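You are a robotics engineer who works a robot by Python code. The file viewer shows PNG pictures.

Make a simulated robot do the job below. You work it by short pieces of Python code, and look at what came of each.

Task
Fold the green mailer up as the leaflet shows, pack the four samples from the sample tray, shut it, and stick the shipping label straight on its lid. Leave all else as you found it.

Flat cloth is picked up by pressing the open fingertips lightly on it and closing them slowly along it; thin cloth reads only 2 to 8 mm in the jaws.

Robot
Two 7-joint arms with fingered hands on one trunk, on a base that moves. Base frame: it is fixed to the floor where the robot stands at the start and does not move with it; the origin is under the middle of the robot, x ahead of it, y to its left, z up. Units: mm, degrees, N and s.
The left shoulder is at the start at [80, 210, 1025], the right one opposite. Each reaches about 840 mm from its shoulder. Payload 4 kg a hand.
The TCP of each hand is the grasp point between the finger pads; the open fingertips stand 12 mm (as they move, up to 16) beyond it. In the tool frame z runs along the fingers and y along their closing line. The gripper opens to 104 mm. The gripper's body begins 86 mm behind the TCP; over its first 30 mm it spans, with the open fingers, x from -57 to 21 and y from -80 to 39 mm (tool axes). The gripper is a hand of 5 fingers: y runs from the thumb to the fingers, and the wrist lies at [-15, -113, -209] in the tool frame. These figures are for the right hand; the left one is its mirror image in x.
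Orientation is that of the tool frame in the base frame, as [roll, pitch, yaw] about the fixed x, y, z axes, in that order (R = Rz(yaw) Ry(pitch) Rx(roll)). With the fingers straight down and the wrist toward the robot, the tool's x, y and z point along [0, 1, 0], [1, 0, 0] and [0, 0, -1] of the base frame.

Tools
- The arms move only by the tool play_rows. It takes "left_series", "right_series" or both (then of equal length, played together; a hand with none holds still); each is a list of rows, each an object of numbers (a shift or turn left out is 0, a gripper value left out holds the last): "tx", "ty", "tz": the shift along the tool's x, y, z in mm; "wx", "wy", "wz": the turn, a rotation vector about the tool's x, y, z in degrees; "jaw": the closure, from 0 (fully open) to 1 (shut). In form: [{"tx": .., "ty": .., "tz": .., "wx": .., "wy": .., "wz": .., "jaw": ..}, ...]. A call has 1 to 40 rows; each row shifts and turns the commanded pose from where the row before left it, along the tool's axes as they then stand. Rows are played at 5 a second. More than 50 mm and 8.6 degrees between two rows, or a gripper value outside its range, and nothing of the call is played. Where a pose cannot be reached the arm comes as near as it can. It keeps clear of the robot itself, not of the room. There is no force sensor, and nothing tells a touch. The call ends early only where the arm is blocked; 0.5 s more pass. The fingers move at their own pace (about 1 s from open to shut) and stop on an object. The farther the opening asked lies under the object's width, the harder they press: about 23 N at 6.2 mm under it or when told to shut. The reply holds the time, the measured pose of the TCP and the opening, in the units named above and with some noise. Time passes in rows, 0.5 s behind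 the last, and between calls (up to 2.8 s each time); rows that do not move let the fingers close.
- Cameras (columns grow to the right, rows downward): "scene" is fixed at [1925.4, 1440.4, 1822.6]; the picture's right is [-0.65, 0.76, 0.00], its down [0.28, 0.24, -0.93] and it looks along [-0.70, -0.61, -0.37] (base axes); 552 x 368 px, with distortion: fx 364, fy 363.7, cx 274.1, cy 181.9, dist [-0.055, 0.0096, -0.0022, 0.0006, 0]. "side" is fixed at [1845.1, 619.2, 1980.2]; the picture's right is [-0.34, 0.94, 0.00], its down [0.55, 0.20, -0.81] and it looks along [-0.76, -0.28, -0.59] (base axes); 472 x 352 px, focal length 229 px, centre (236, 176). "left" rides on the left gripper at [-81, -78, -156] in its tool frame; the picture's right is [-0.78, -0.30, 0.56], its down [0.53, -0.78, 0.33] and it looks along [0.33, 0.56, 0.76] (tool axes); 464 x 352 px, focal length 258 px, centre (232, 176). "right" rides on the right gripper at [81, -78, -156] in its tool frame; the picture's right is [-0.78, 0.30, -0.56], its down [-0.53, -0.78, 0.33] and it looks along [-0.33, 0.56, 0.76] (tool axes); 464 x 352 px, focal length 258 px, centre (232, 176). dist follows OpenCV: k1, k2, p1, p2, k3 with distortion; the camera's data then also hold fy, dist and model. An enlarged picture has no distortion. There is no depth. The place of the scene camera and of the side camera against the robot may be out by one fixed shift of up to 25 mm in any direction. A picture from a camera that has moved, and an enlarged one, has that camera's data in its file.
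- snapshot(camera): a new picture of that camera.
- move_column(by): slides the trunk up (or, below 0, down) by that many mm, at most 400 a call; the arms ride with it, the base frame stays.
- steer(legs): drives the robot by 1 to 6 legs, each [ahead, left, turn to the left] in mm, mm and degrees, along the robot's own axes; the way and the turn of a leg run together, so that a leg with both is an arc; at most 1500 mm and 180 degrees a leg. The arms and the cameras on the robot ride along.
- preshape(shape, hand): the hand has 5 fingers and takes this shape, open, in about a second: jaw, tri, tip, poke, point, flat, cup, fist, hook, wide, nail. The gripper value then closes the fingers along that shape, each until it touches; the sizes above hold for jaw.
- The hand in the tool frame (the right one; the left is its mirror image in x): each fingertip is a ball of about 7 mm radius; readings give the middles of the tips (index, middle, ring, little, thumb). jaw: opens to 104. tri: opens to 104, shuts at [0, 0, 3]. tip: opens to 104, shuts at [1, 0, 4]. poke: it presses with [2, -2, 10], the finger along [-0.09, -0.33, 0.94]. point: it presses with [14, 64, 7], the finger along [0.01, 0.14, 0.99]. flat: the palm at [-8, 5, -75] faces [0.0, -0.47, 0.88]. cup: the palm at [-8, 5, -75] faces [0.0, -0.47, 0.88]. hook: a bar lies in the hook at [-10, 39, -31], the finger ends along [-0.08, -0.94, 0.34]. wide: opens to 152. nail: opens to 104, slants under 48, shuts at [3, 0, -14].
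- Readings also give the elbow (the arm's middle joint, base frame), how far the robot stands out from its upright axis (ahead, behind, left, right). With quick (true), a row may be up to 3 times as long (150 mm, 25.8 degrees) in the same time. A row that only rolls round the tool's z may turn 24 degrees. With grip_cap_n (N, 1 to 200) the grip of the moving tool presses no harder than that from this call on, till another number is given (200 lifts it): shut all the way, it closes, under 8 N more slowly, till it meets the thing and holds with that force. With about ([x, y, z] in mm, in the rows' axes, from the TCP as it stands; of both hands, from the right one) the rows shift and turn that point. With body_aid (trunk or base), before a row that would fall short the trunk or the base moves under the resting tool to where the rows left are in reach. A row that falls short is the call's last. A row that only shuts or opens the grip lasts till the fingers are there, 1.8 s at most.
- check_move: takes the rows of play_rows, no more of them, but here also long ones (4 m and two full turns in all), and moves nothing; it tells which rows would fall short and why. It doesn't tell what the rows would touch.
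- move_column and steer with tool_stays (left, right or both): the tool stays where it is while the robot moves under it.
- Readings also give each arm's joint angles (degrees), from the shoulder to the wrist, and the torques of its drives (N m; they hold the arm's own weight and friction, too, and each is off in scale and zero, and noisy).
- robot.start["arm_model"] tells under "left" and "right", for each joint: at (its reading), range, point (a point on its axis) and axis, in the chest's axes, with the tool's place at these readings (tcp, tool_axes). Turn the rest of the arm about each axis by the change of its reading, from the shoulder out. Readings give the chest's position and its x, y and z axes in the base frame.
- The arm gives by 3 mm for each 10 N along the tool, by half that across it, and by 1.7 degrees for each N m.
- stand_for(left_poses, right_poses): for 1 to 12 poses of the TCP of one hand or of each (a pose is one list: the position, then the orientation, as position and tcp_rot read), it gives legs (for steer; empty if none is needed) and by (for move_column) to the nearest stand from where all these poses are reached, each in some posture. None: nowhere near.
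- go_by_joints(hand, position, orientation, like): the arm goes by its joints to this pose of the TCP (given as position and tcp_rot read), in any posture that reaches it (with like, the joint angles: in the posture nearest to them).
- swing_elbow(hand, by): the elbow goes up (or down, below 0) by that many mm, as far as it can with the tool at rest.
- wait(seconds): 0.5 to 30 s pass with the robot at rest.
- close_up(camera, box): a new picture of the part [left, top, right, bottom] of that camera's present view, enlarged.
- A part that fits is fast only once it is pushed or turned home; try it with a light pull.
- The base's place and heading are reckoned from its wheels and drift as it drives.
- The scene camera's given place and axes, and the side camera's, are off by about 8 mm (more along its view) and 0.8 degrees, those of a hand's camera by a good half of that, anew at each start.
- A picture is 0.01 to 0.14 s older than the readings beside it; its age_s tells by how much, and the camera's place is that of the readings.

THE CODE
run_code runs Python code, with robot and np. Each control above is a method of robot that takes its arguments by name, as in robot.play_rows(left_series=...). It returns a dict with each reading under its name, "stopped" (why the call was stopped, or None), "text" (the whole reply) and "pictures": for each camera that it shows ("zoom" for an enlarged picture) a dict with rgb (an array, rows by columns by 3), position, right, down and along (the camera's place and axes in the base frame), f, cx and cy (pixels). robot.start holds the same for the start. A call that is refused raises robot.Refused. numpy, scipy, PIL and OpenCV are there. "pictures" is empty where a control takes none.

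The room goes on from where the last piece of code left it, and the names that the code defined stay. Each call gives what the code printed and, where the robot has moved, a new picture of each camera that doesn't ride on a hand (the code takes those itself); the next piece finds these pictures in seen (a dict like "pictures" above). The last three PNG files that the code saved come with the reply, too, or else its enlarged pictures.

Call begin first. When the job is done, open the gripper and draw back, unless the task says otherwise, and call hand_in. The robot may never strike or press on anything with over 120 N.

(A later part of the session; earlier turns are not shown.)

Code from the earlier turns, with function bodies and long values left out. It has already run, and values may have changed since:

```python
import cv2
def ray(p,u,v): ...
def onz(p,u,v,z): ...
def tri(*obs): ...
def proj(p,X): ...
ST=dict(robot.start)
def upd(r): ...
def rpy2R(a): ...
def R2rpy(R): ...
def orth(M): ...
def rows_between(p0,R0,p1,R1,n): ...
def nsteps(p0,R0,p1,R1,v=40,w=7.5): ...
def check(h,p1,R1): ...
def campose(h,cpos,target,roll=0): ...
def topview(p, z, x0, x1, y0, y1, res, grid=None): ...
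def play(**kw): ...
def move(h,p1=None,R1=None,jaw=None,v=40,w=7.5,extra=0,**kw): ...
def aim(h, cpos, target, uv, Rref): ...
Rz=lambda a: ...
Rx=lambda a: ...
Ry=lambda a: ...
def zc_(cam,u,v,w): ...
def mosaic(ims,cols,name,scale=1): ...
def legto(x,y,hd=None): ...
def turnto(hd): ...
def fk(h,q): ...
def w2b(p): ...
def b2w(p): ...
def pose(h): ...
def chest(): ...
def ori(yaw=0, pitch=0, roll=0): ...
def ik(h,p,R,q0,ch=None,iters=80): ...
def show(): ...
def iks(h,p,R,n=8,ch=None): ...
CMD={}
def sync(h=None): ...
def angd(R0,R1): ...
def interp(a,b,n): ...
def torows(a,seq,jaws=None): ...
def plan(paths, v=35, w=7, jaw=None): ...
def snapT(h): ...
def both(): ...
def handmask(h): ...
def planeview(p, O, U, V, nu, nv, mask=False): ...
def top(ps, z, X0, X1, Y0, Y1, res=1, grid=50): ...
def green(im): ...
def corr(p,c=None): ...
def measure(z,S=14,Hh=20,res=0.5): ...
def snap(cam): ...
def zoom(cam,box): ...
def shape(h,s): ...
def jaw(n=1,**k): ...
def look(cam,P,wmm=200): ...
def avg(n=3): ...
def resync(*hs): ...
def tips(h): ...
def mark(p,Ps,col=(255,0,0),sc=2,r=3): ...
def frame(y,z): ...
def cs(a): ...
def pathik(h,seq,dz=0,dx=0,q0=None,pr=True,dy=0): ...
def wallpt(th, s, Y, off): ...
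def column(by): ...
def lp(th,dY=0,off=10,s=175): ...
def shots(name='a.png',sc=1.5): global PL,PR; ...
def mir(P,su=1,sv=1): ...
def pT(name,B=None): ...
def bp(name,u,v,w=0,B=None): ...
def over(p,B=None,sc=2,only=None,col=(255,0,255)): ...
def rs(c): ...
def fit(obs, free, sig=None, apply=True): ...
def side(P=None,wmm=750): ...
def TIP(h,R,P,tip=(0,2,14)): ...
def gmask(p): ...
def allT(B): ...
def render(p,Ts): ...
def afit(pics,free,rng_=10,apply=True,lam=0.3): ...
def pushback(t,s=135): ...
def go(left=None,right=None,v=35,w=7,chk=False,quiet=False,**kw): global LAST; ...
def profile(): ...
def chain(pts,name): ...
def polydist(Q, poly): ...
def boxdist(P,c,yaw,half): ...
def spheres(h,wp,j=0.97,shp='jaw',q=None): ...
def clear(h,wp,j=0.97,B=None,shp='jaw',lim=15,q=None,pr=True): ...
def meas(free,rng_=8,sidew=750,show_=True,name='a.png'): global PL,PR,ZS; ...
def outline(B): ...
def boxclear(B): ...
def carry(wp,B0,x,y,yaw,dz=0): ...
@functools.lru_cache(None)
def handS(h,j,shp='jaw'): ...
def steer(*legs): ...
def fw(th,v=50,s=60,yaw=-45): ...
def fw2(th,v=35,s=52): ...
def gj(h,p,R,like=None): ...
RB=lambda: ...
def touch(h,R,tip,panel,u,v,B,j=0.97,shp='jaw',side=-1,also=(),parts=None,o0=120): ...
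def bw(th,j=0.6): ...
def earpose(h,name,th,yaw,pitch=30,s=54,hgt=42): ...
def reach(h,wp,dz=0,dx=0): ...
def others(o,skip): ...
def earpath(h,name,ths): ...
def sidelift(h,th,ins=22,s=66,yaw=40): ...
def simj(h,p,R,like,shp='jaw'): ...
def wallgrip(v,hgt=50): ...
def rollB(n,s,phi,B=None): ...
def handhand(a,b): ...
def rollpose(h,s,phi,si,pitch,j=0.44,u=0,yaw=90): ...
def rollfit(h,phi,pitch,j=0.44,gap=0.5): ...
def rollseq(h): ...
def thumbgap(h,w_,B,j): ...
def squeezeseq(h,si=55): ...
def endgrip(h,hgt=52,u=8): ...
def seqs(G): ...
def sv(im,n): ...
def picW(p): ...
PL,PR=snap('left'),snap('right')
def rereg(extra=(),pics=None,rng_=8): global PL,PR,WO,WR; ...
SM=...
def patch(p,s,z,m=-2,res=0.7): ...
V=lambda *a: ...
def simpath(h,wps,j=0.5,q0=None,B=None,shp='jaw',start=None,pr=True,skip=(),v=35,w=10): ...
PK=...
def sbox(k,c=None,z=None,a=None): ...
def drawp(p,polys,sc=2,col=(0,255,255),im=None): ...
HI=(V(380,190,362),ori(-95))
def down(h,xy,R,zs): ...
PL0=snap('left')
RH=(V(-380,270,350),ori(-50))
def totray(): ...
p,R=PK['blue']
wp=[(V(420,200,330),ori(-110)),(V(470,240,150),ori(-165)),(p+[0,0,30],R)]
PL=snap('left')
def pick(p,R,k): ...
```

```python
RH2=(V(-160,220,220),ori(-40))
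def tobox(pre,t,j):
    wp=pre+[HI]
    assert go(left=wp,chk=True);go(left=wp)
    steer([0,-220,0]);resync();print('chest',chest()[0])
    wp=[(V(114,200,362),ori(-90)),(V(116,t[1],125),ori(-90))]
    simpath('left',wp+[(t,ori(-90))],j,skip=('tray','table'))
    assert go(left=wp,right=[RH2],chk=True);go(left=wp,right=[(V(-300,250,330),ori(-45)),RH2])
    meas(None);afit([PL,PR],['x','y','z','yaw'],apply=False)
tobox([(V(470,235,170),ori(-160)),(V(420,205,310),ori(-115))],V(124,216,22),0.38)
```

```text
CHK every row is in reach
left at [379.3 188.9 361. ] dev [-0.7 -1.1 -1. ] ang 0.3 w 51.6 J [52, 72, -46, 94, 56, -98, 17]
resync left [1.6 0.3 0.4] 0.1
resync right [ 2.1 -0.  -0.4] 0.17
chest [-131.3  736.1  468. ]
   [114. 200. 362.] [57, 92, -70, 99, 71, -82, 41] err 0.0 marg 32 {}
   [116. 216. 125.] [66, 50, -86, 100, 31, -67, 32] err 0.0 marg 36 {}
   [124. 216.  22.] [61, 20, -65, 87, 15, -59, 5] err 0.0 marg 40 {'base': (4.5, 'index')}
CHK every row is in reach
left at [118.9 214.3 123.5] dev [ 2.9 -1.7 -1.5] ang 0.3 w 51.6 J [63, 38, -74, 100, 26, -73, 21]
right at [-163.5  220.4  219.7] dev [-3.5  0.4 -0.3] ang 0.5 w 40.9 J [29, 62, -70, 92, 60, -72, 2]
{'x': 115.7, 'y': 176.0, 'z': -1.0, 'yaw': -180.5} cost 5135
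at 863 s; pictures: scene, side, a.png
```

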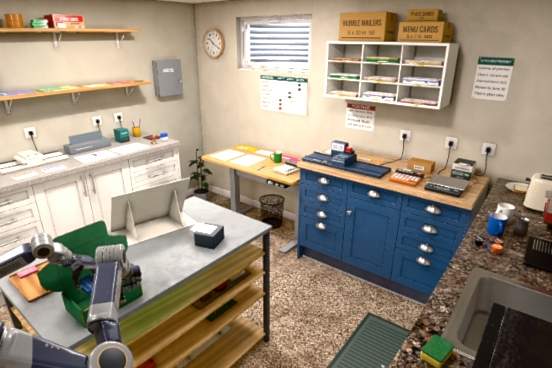

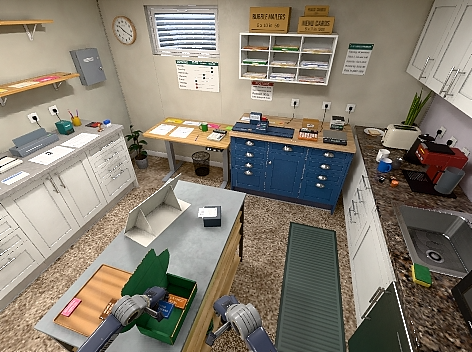

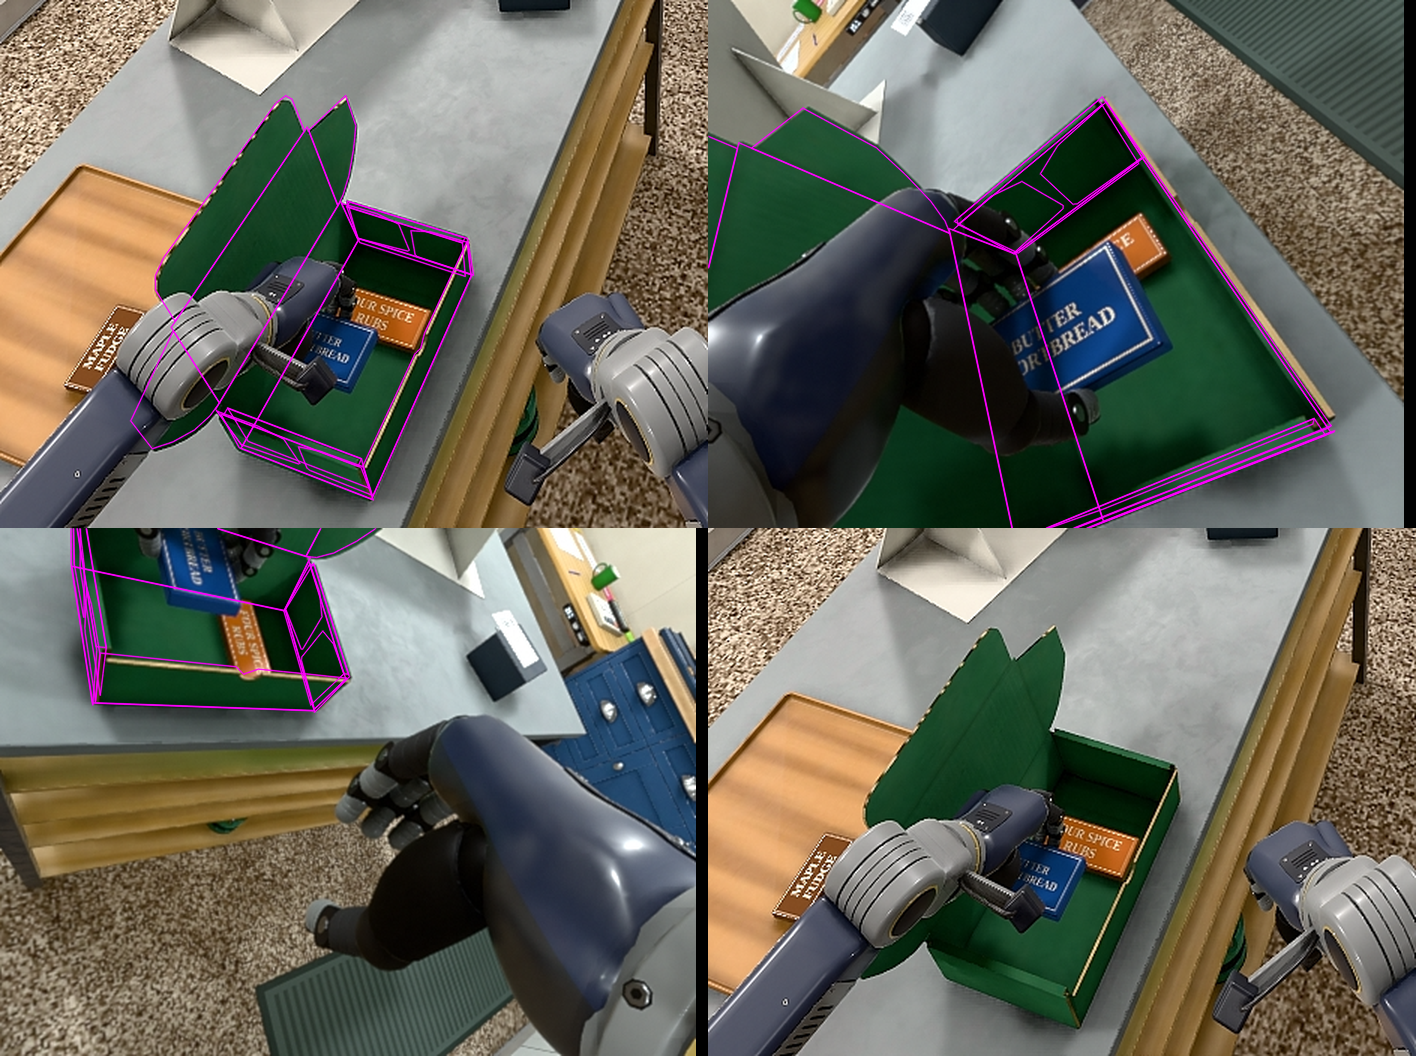

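```python
R=ori(-90)
def place(xy,zs,j,zt):
    global PL
    go(left=(V(xy[0],xy[1],zs[0]+20),R),v=20)
    down('left',xy,R,zs)
    A=snap('left')
    jaw(left=j)
    go(left=(V(xy[0],xy[1],zs[-1]+36),R),v=12);go(left=[(V(xy[0],xy[1],110),R),(V(115,185,170),R)])
    PL=snap('left');mosaic([over(A,sc=1.5),over(PL,sc=1.5),top(PL,zt,20,220,40,310,res=0.4,grid=20)],2,'b.png')
place((120,215),(30,25,22.5),0.36,22)
totray()
p,R=PK['pink']
wp=[(V(440,230,300),ori(-95)),(V(540,290,130),ori(-90)),(p+[0,0,30],R)]
simpath('left',wp,0.15)
assert go(left=wp,chk=True);go(left=wp[:2]);jaw(left=0.15);go(left=wp[2])
print(avg(4)['left'][0]-CMD['left'][0])
PL=snap('left');sv(drawp(PL,[sbox(k) for k in ('pink','brown')]),'a.png')
```

```text
left at [119.5 212.5  47.8] dev [-0.5 -2.5 -2.2] ang 0.4 w 51.7 J [67, 31, -80, 91, 20, -60, 17]
30 [-2.7 -2.  -1.3] [-1.39, 7.98, 2.94, 7.25, -0.25, 1.07, 0.04] 51.7
25 [-0.7 -2.2 -2.3] [-1.37, 7.59, 3.25, 7.12, -0.26, 1.1, 0.07] 51.7
22.5 [-1.1 -2.4 -0.3] [-1.31, 7.95, 3.43, 6.85, -0.23, 1.03, 0.03] 51.7
left w 66.8 tips [[-6.7, 40.3, 3.1], [12.0, 40.0, 3.5], [27.1, 41.4, 1.3], [40.9, 41.8, -12.0], [0.1, -40.9, 2.5]]
left at [120.1 212.2  56.1] dev [ 0.1 -2.8 -2.4] ang 0.3 w 67.4 J [67, 32, -79, 92, 21, -62, 18]
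left at [113.6 184.4 169.1] dev [-1.4 -0.6 -0.9] ang 0.3 w 67.4 J [54, 47, -67, 96, 31, -77, 24]
CHK every row is in reach
left at [113.6 185.2 359. ] dev [-1.4  0.2 -3. ] ang 0.1 w 67.4 J [45, 73, -48, 96, 51, -99, 27]
right at [-381.2  270.3  348.8] dev [-1.2  0.3 -1.2] ang 0.2 w 40.9 J [60, 72, -52, 102, 83, -93, -8]
resync left [-2.8 -0.1  1.8] 0.1
resync right [-1.6 -0.2 -0.9] 0.14
chest [ 89.9 733.4 467.2]
   [440. 230. 300.] [75, 77, -70, 100, 70, -76, 16] err 0.0 marg 32 {}
   [540. 290. 130.] [68, 26, -28, 94, 34, -85, -32] err 0.0 marg 24 {}
   [553. 300.  52.] [56, 18, -8, 85, 29, -77, -46] err 0.0 marg 32 {}
CHK every row is in reach
left at [539.1 291.2 130.5] dev [-0.9  1.2  0.5] ang 0.2 w 67.4 J [89, 35, -58, 95, 45, -77, -21]
left w 88.8 tips [[-5.8, 51.4, 3.9], [10.5, 51.0, 4.3], [28.3, 51.9, 0.4], [42.7, 52.5, -16.0], [0.0, -51.9, 2.6]]
left at [553.9 300.   52.4] dev [ 0.9  0.  -0.1] ang 0.3 w 88.8 J [93, 28, -61, 85, 44, -67, -32]
[0.9 0.2 0.6]
at 888 s; pictures: scene, side, b.png, a.png
```

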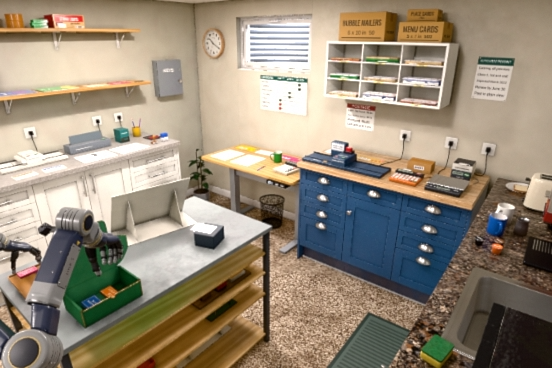

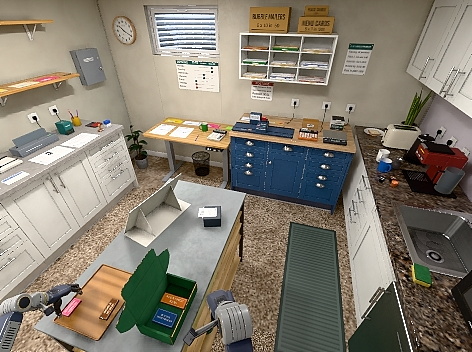

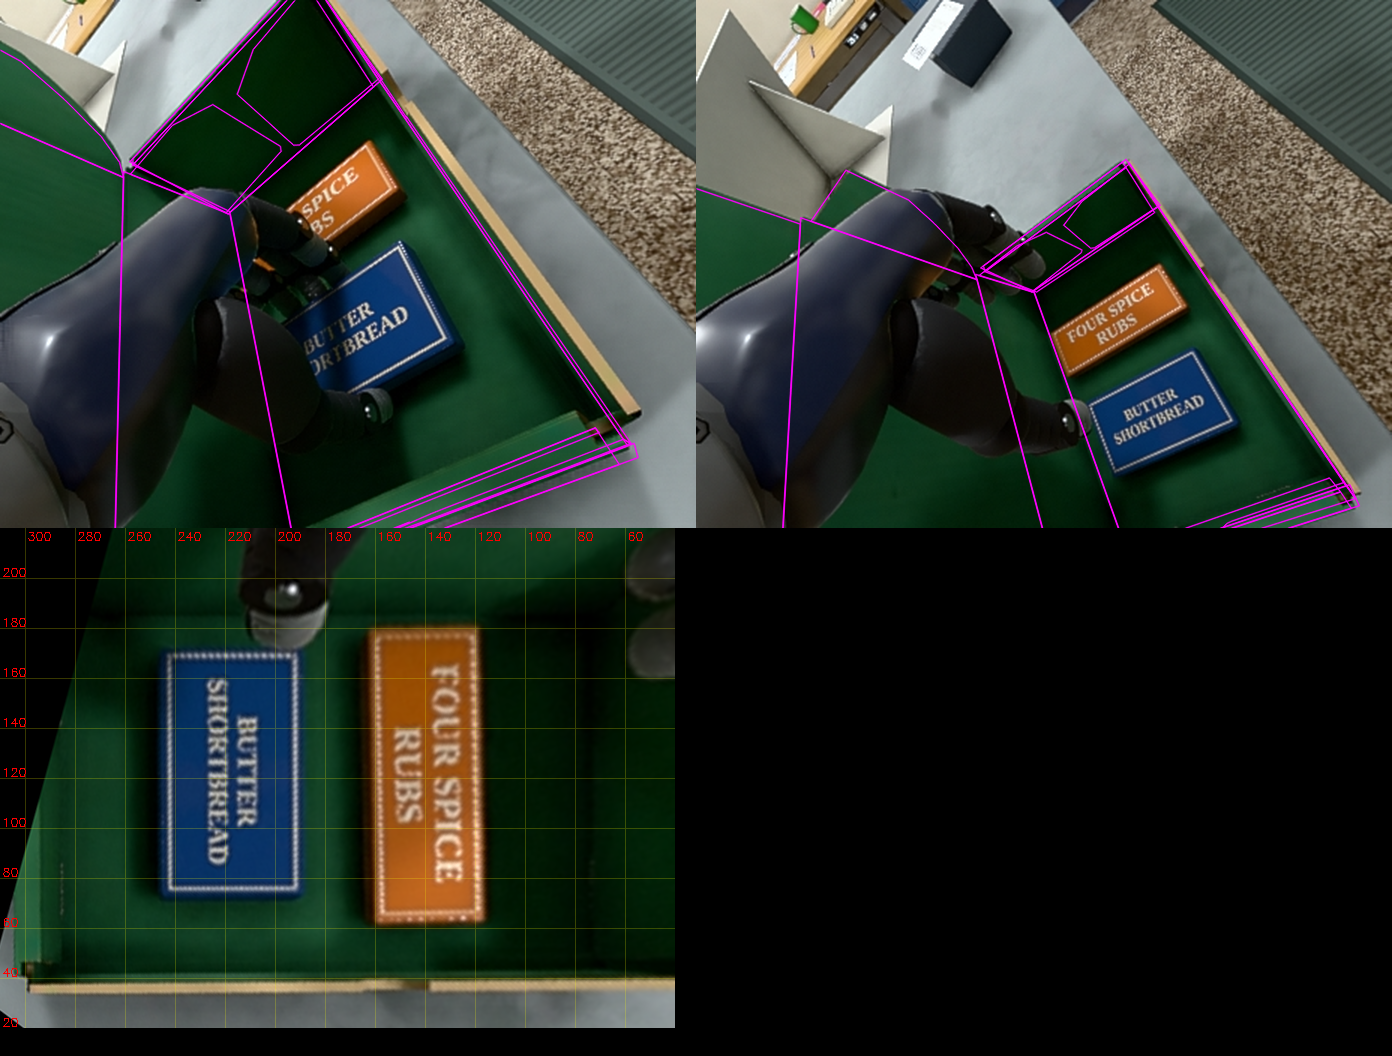

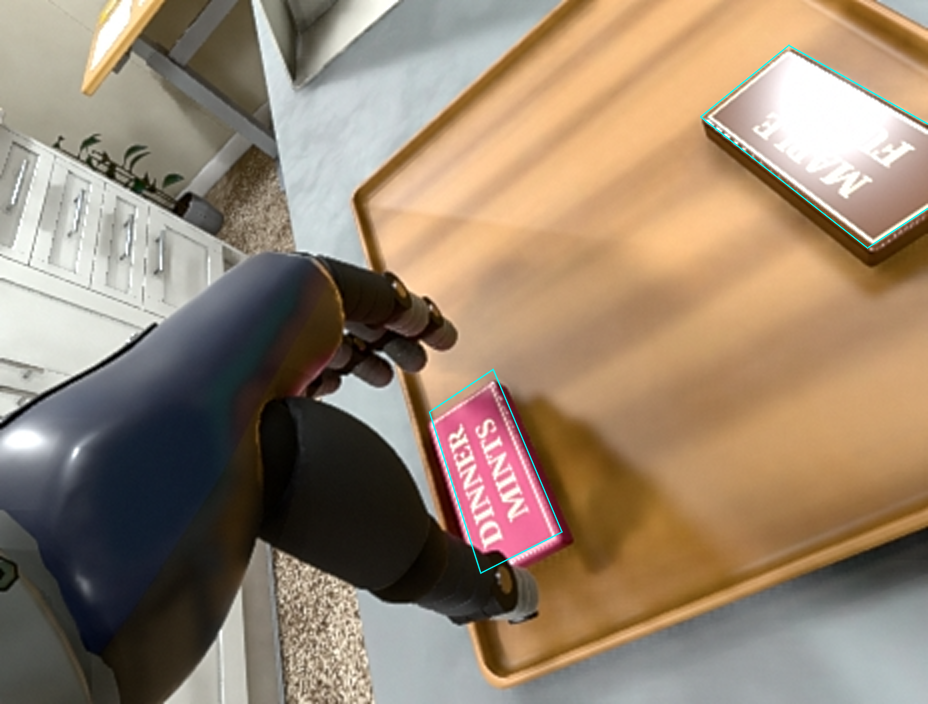

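```python
SM['pink']['c']=(560,303)
go(left=(V(551.5,303,45),R))
pick(V(551.5,303,23.5),R,'pink')
```

```text
left at [552.8 304.1  45.8] dev [1.3 1.1 0.8] ang 0.3 w 88.8 J [94, 27, -62, 85, 43, -66, -33]
left at [552.  302.7  24.5] dev [ 0.5 -0.3  1. ] ang 0.3 w 88.8 J [94, 25, -62, 82, 43, -63, -36]
[-1.18, 8.33, 2.93, 6.83, 0.53, 0.99, -0.02]
left w 70.1 tips [[-5.4, 40.9, 3.7], [10.9, 40.8, 3.9], [27.9, 40.3, 0.9], [41.2, 39.1, -11.7], [-0.8, -43.8, 3.1]]
left at [551.8 304.1  46.3] dev [ 0.3  1.1 -1.2] ang 0.3 w 69.4 J [94, 26, -61, 86, 43, -67, -33]
left at [552.7 303.5  94.2] dev [1.2 0.5 0.7] ang 0.3 w 69.4 J [93, 31, -60, 91, 44, -73, -28]
69.3 [[-5.4, 40.9, 3.7], [10.9, 40.8, 3.9], [26.9, 40.3, -0.5], [41.6, 37.7, -12.1], [1.2, -43.7, 2.8]]
at 894 s; pictures: scene, side, a.png
```

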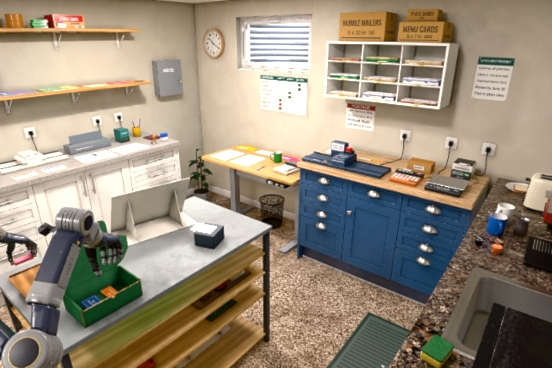

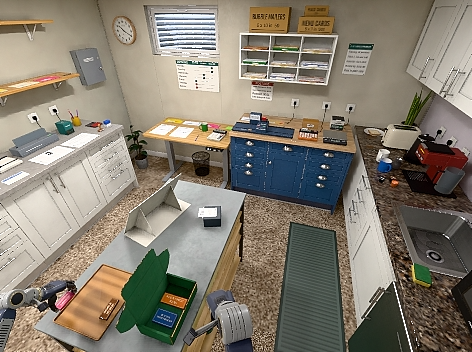

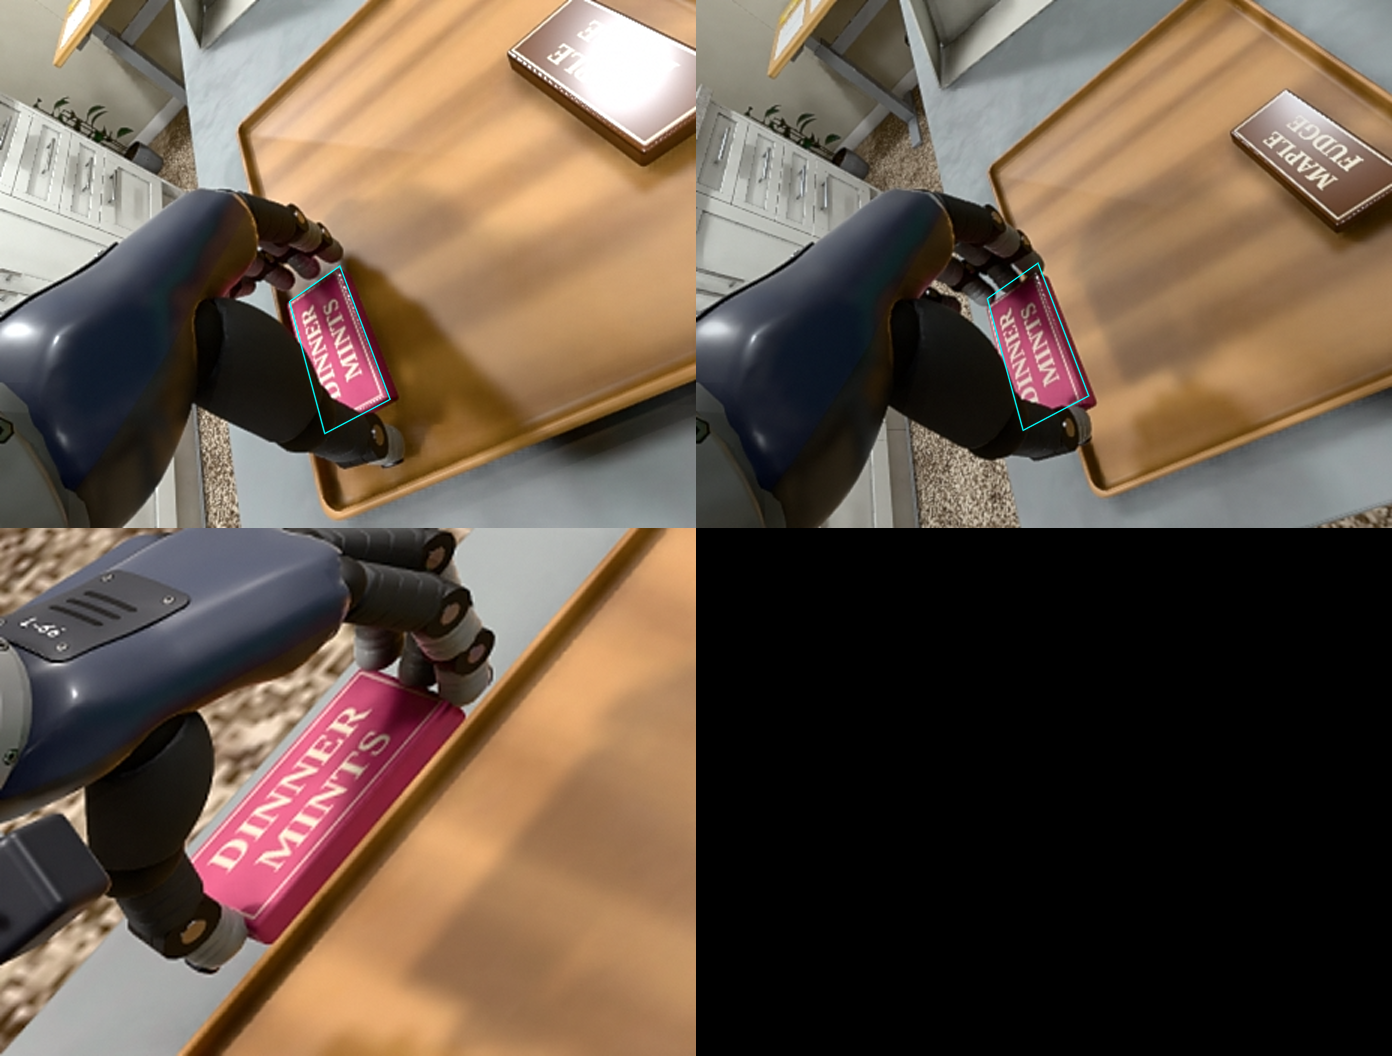

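```python
tobox([(V(500,260,200),ori(-90)),(V(420,210,320),ori(-93))],V(120,216,40),0.2)
R=ori(-90)
place((120,217),(48,43,41),0.2,37)
```

```text
CHK every row is in reach
left at [380.1 190.6 364.5] dev [0.1 0.6 2.5] ang 0.3 w 68.1 J [51, 72, -45, 95, 55, -99, 17]
resync left [ 1.4 -2.   0.4] 0.08
resync right [0.3 1.  0.5] 0.0
chest [-131.   735.5  467. ]
   [114. 200. 362.] [57, 92, -70, 99, 71, -82, 41] err 0.0 marg 32 {}
   [116. 216. 125.] [66, 50, -86, 100, 32, -67, 33] err 0.0 marg 36 {}
   [120. 216.  40.] [62, 22, -67, 90, 16, -62, 8] err 0.0 marg 41 {'iM': (14.0, 'thumb')}
CHK every row is in reach
left at [117.3 217.4 122.4] dev [ 1.3  1.4 -2.6] ang 0.2 w 69.0 J [63, 37, -73, 100, 25, -74, 21]
right at [-159.4  219.8  218.7] dev [ 0.6 -0.2 -1.3] ang 0.6 w 40.9 J [29, 64, -70, 91, 61, -72, 2]
{'x': 117.4, 'y': 176.4, 'z': 0.2, 'yaw': -180.0} cost 11017
left at [121.1 217.6  68.9] dev [1.1 0.6 0.9] ang 0.2 w 69.0 J [67, 32, -78, 95, 21, -64, 18]
48 [-0.7  1.5  0.5] [-1.29, 7.5, 3.2, 6.73, -0.3, 1.06, 0.04] 69.0
43 [-0.6  0.7 -2. ] [-1.41, 7.47, 3.65, 7.1, -0.28, 1.07, 0.09] 69.0
41 [-0.8  1.8 -0.1] [-1.79, 7.71, 3.47, 6.56, -0.29, 0.98, 0.06] 68.8
left w 82.0 tips [[-6.1, 49.0, 3.5], [11.0, 49.4, 4.3], [26.9, 48.8, -0.5], [43.1, 49.2, -15.3], [0.0, -49.9, 2.8]]
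left at [119.6 217.5  78.3] dev [-0.4  0.5  1.3] ang 0.2 w 82.0 J [66, 32, -78, 96, 21, -66, 18]
left at [114.5 184.4 169.4] dev [-0.5 -0.6 -0.6] ang 0.2 w 82.0 J [54, 47, -66, 96, 31, -78, 24]
at 913 s; pictures: scene, side, a.png, b.png
```

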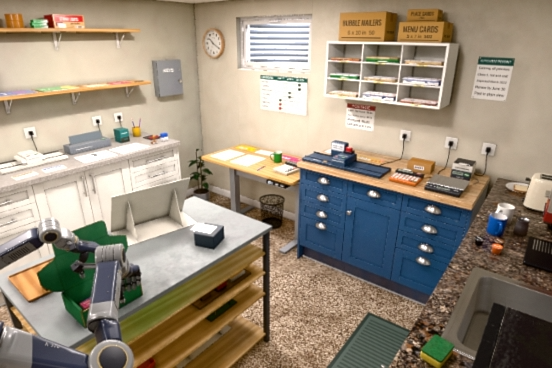

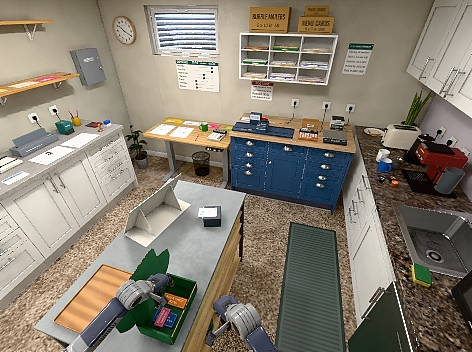

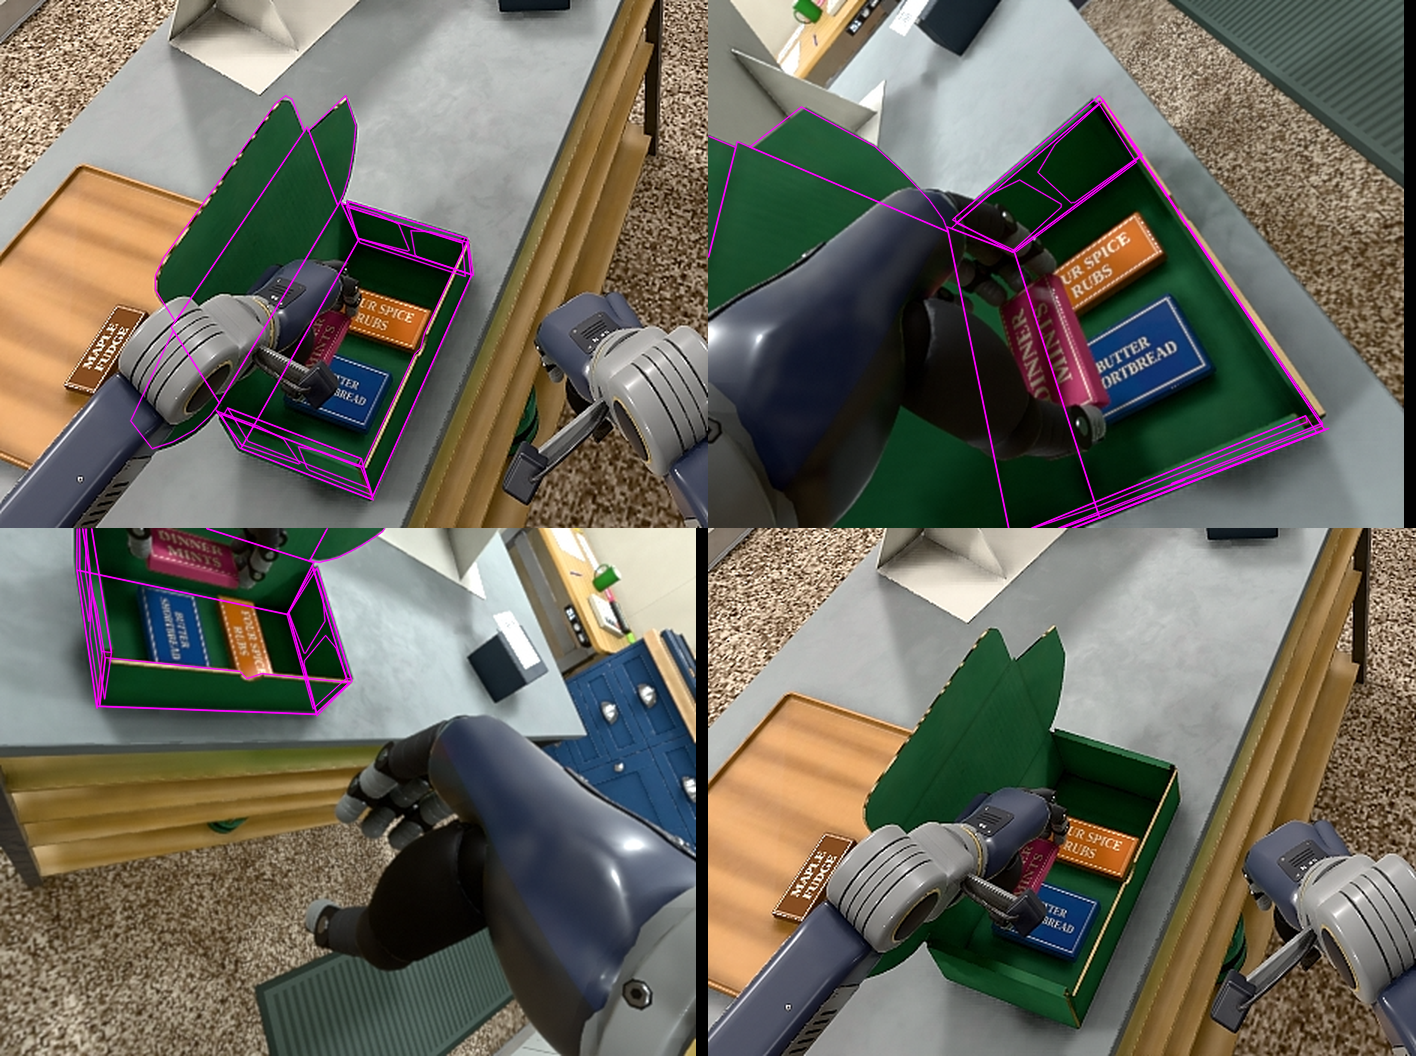

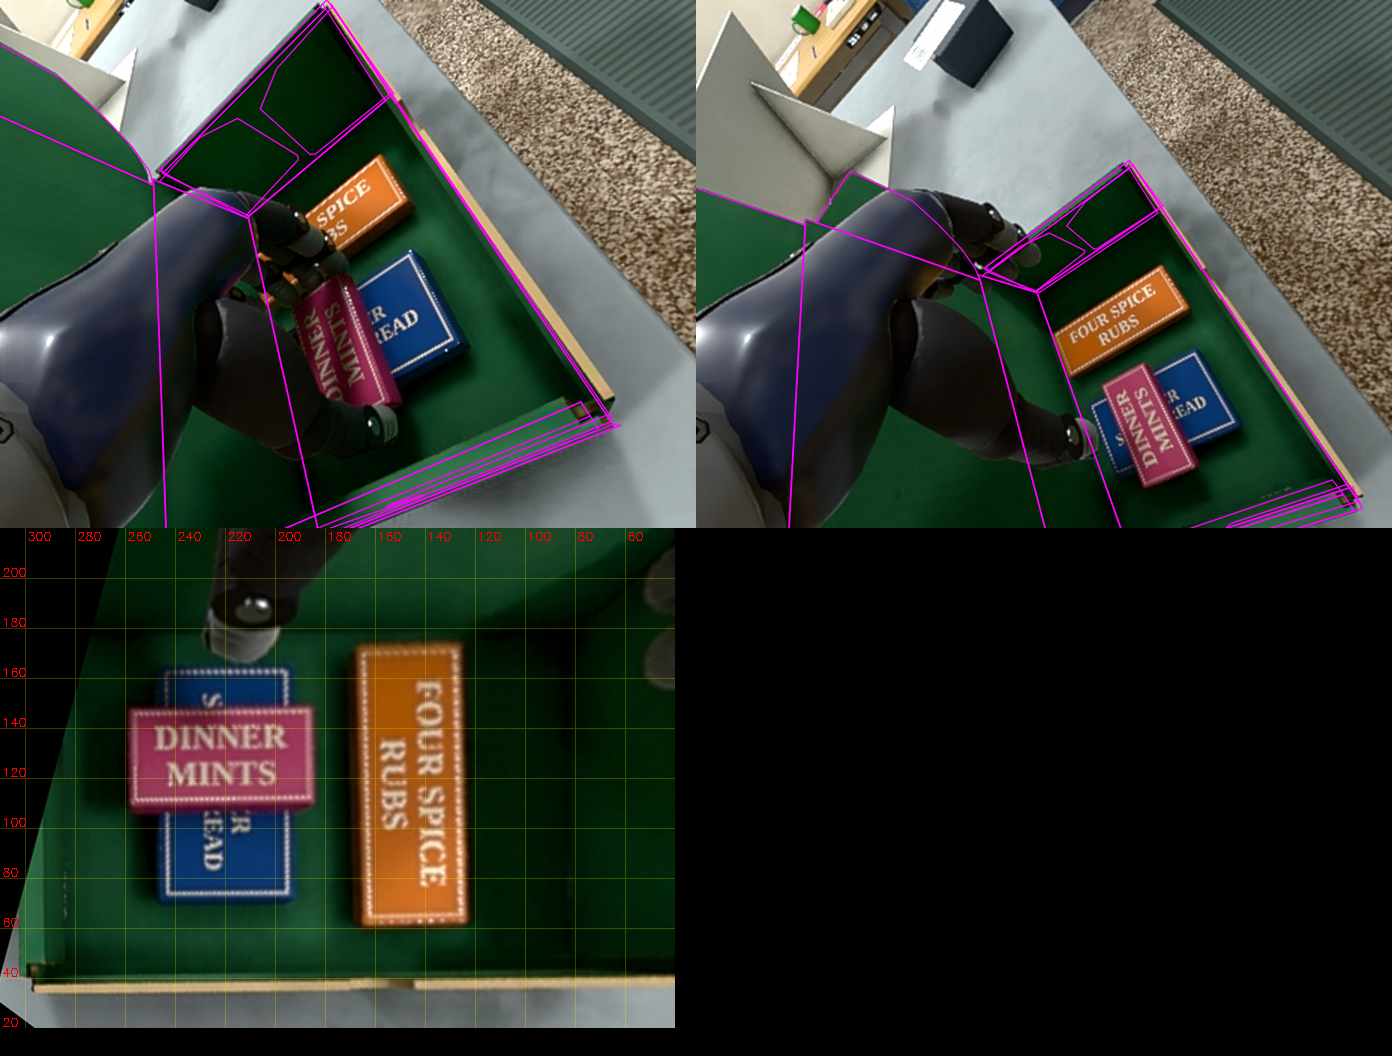

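```python
totray()
p,R=PK['brown']
wp=[(V(410,200,330),ori(-110)),(V(410,250,170),ori(-160)),(p+[0,0,30],R)]
simpath('left',wp,0.5)
assert go(left=wp,chk=True);go(left=wp[:2]);jaw(left=0.48);go(left=wp[2])
print(avg(4)['left'][0]-CMD['left'][0])
PL=snap('left');sv(drawp(PL,[sbox('brown')]),'a.png')
```

```text
CHK every row is in reach
left at [114.3 186.4 361.4] dev [-0.7  1.4 -0.6] ang 0.1 w 82.0 J [45, 73, -48, 96, 51, -100, 27]
right at [-381.2  268.7  350. ] dev [-1.2 -1.3  0. ] ang 0.6 w 40.9 J [60, 72, -52, 102, 83, -93, -8]
resync left [-1.5 -1.1 -0. ] 0.1
resync right [-1.  -0.2  0.1] 0.1
chest [ 88.4 732.2 467.1]
   [410. 200. 330.] [67, 81, -66, 90, 81, -77, 0] err 0.0 marg 34 {}
   [410. 250. 170.] [69, 65, -76, 76, 96, -82, -68] err 0.0 marg 33 {}
   [391. 259.  52.] [62, 55, -79, 61, 91, -82, -92] err 0.0 marg 33 {}
CHK every row is in reach
left at [412.7 251.8 170.8] dev [2.7 1.8 0.8] ang 0.2 w 82.0 J [63, 52, -54, 77, 78, -97, -68]
left w 54.0 tips [[-6.0, 34.3, 4.5], [11.0, 34.3, 4.6], [26.3, 35.6, -0.1], [42.8, 35.5, -12.4], [-0.6, -35.7, 3.2]]
left at [392.1 261.4  52.3] dev [ 1.1  2.4 -0.2] ang 0.3 w 54.0 J [58, 46, -60, 62, 75, -92, -93]
[1.3 2.6 0.2]
at 928 s; pictures: scene, side, a.png
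```

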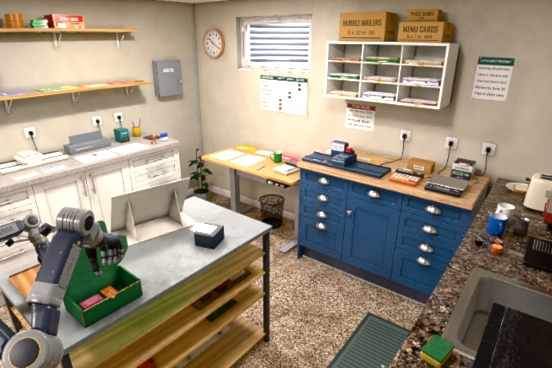

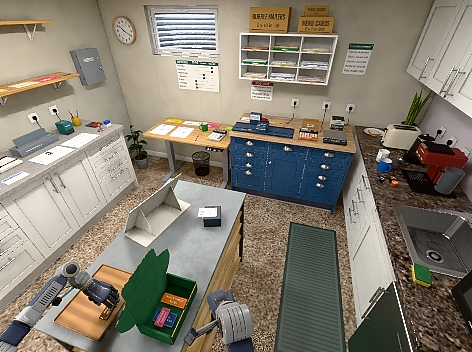

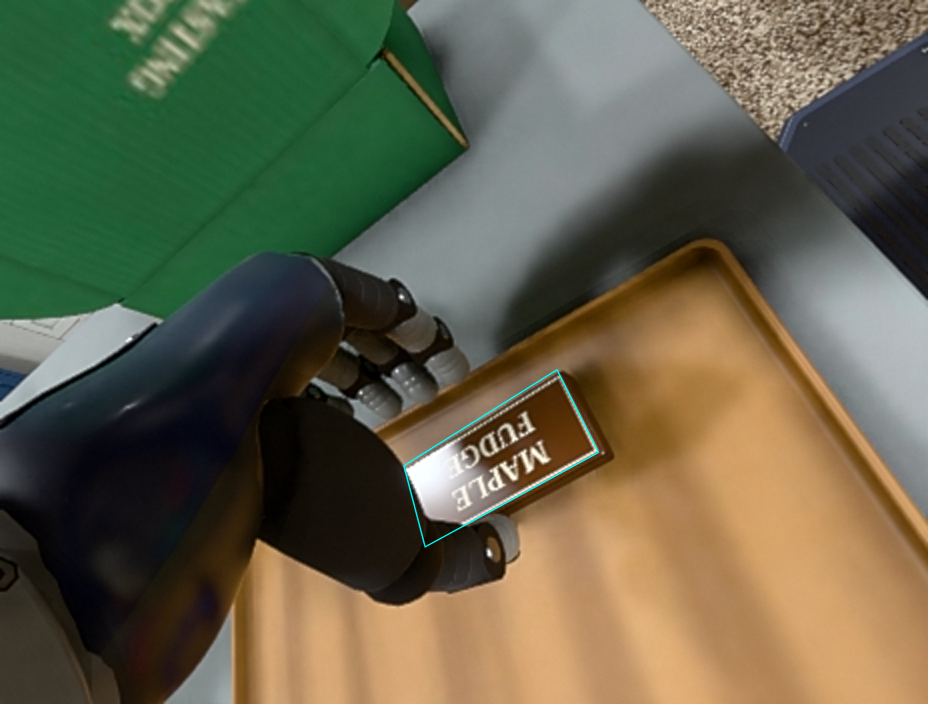

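```python
jaw(left=0.54)
go(left=(V(392.5,258,45),R))
pick(V(392.5,258,23.5),R,'brown')
```

```text
left w 47.2 tips [[-5.8, 29.3, 3.8], [11.2, 31.2, 4.0], [27.0, 31.3, 0.5], [43.2, 33.2, -11.1], [-0.2, -31.2, 3.2]]
left at [394.  261.7  45.3] dev [1.5 3.7 0.3] ang 0.3 w 47.4 J [58, 45, -60, 61, 75, -91, -94]
left at [395.5 259.5  22.2] dev [ 3.   1.5 -1.3] ang 0.3 w 47.4 J [57, 44, -60, 57, 74, -89, -97]
[-0.74, 11.75, 3.39, 5.93, 0.8, 0.08, 0.01]
left w 36.1 tips [[-6.4, 25.6, 4.0], [11.2, 24.7, 4.6], [28.1, 24.8, 0.1], [42.7, 21.8, -11.6], [-0.8, -25.7, 3.4]]
left at [394.5 260.4  47.8] dev [2.  2.4 0.3] ang 0.3 w 35.0 J [58, 46, -61, 61, 75, -91, -93]
left at [393.4 259.4  96.1] dev [0.9 1.4 2.6] ang 0.4 w 34.7 J [59, 48, -58, 67, 77, -96, -88]
34.7 [[-6.4, 25.6, 4.0], [11.2, 24.7, 4.6], [26.9, 24.8, -0.8], [42.7, 21.2, -11.7], [1.0, -25.5, 3.0]]
at 935 s; pictures: scene, side, a.png
```

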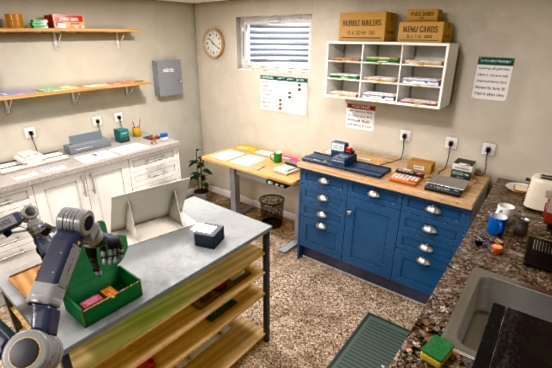

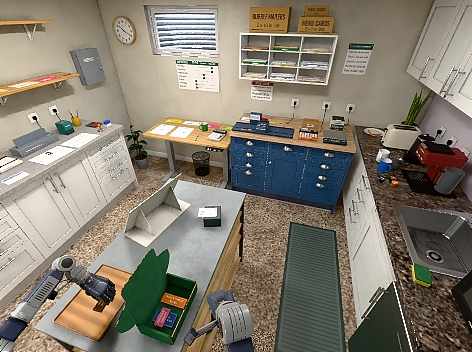

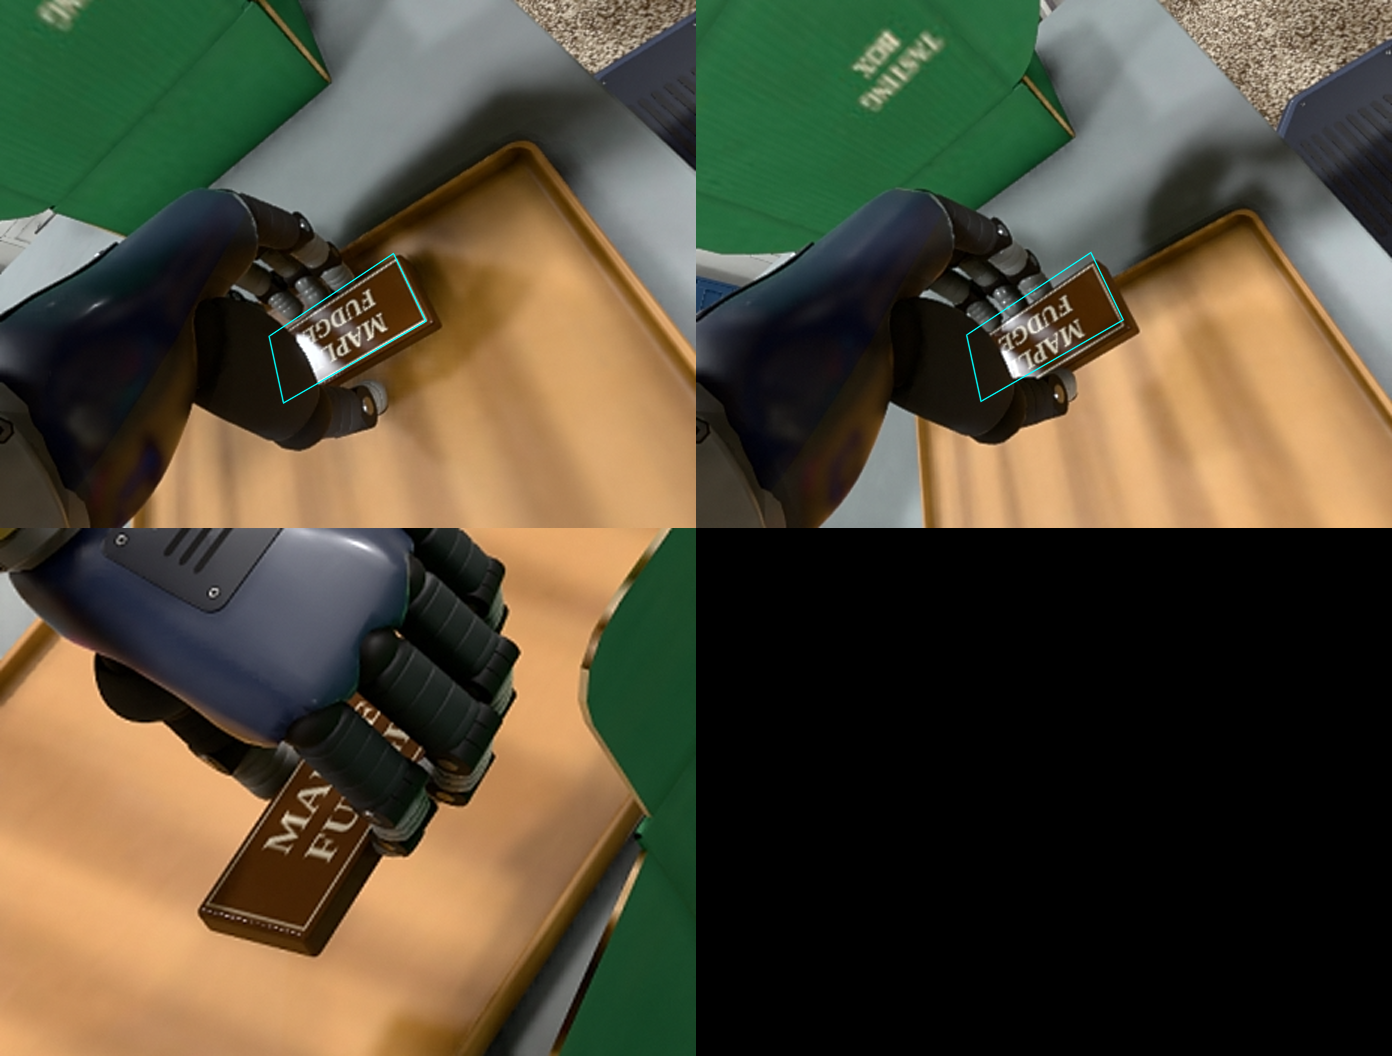

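```python
tobox([(V(410,240,190),ori(-155)),(V(400,205,320),ori(-115))],V(121,135,35),0.54)
R=ori(-90)
place((121,134.5),(42,37,35),0.54,31)
```

```text
CHK every row is in reach
left at [379.9 192.  362. ] dev [-0.1  2.   0. ] ang 0.3 w 34.7 J [52, 72, -46, 95, 55, -98, 17]
resync left [ 0.6 -1.   1. ] 0.22
resync right [ 0.9 -1.4  0.4] 0.12
chest [-134.7  736.5  466.7]
   [114. 200. 362.] [58, 92, -69, 98, 71, -82, 40] err 0.0 marg 32 {}
   [116. 135. 125.] [50, 54, -75, 80, 36, -63, 27] err 0.0 marg 36 {}
   [121. 135.  35.] [46, 40, -65, 70, 25, -54, 17] err 0.0 marg 55 {'rP': (13.9, 'middle'), 'iP': (10.1, 'middle'), 'dM': (13.5, 'forearm')}
CHK every row is in reach
left at [117.5 137.3 121.3] dev [ 1.5  2.3 -3.7] ang 0.2 w 34.8 J [48, 47, -66, 82, 30, -67, 21]
right at [-159.8  218.8  221.5] dev [ 0.2 -1.2  1.5] ang 0.3 w 40.9 J [28, 64, -70, 92, 60, -71, 4]
{'x': 116.1, 'y': 177.5, 'z': 0.9, 'yaw': -179.6} cost 13741
left at [121.7 135.9  59. ] dev [ 0.7  1.4 -3. ] ang 0.1 w 34.8 J [48, 43, -68, 74, 27, -57, 20]
42 [-0.6  0.4 -2.2] [-1.65, 12.11, 3.84, 6.68, -0.29, 1.08, 0.07] 34.8
37 [ 0.2  0.8 -0.5] [-1.37, 11.67, 4.03, 6.32, -0.35, 1.07, 0.06] 34.8
35 [ 0.2  0.9 -0.7] [-1.03, 10.86, 3.28, 5.63, -0.27, 0.63, 0.03] 34.8
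left w 47.3 tips [[-6.3, 31.4, 4.3], [10.6, 31.0, 4.2], [27.1, 31.2, 1.3], [42.7, 32.9, -11.5], [0.4, -32.1, 3.1]]
left at [121.7 135.   68.9] dev [ 0.7  0.5 -2.1] ang 0.2 w 47.8 J [48, 43, -68, 75, 28, -58, 20]
left at [114.8 185.8 167.6] dev [-0.2  0.8 -2.4] ang 0.2 w 47.8 J [55, 46, -66, 97, 30, -78, 23]
at 955 s; pictures: scene, side, a.png, b.png
```

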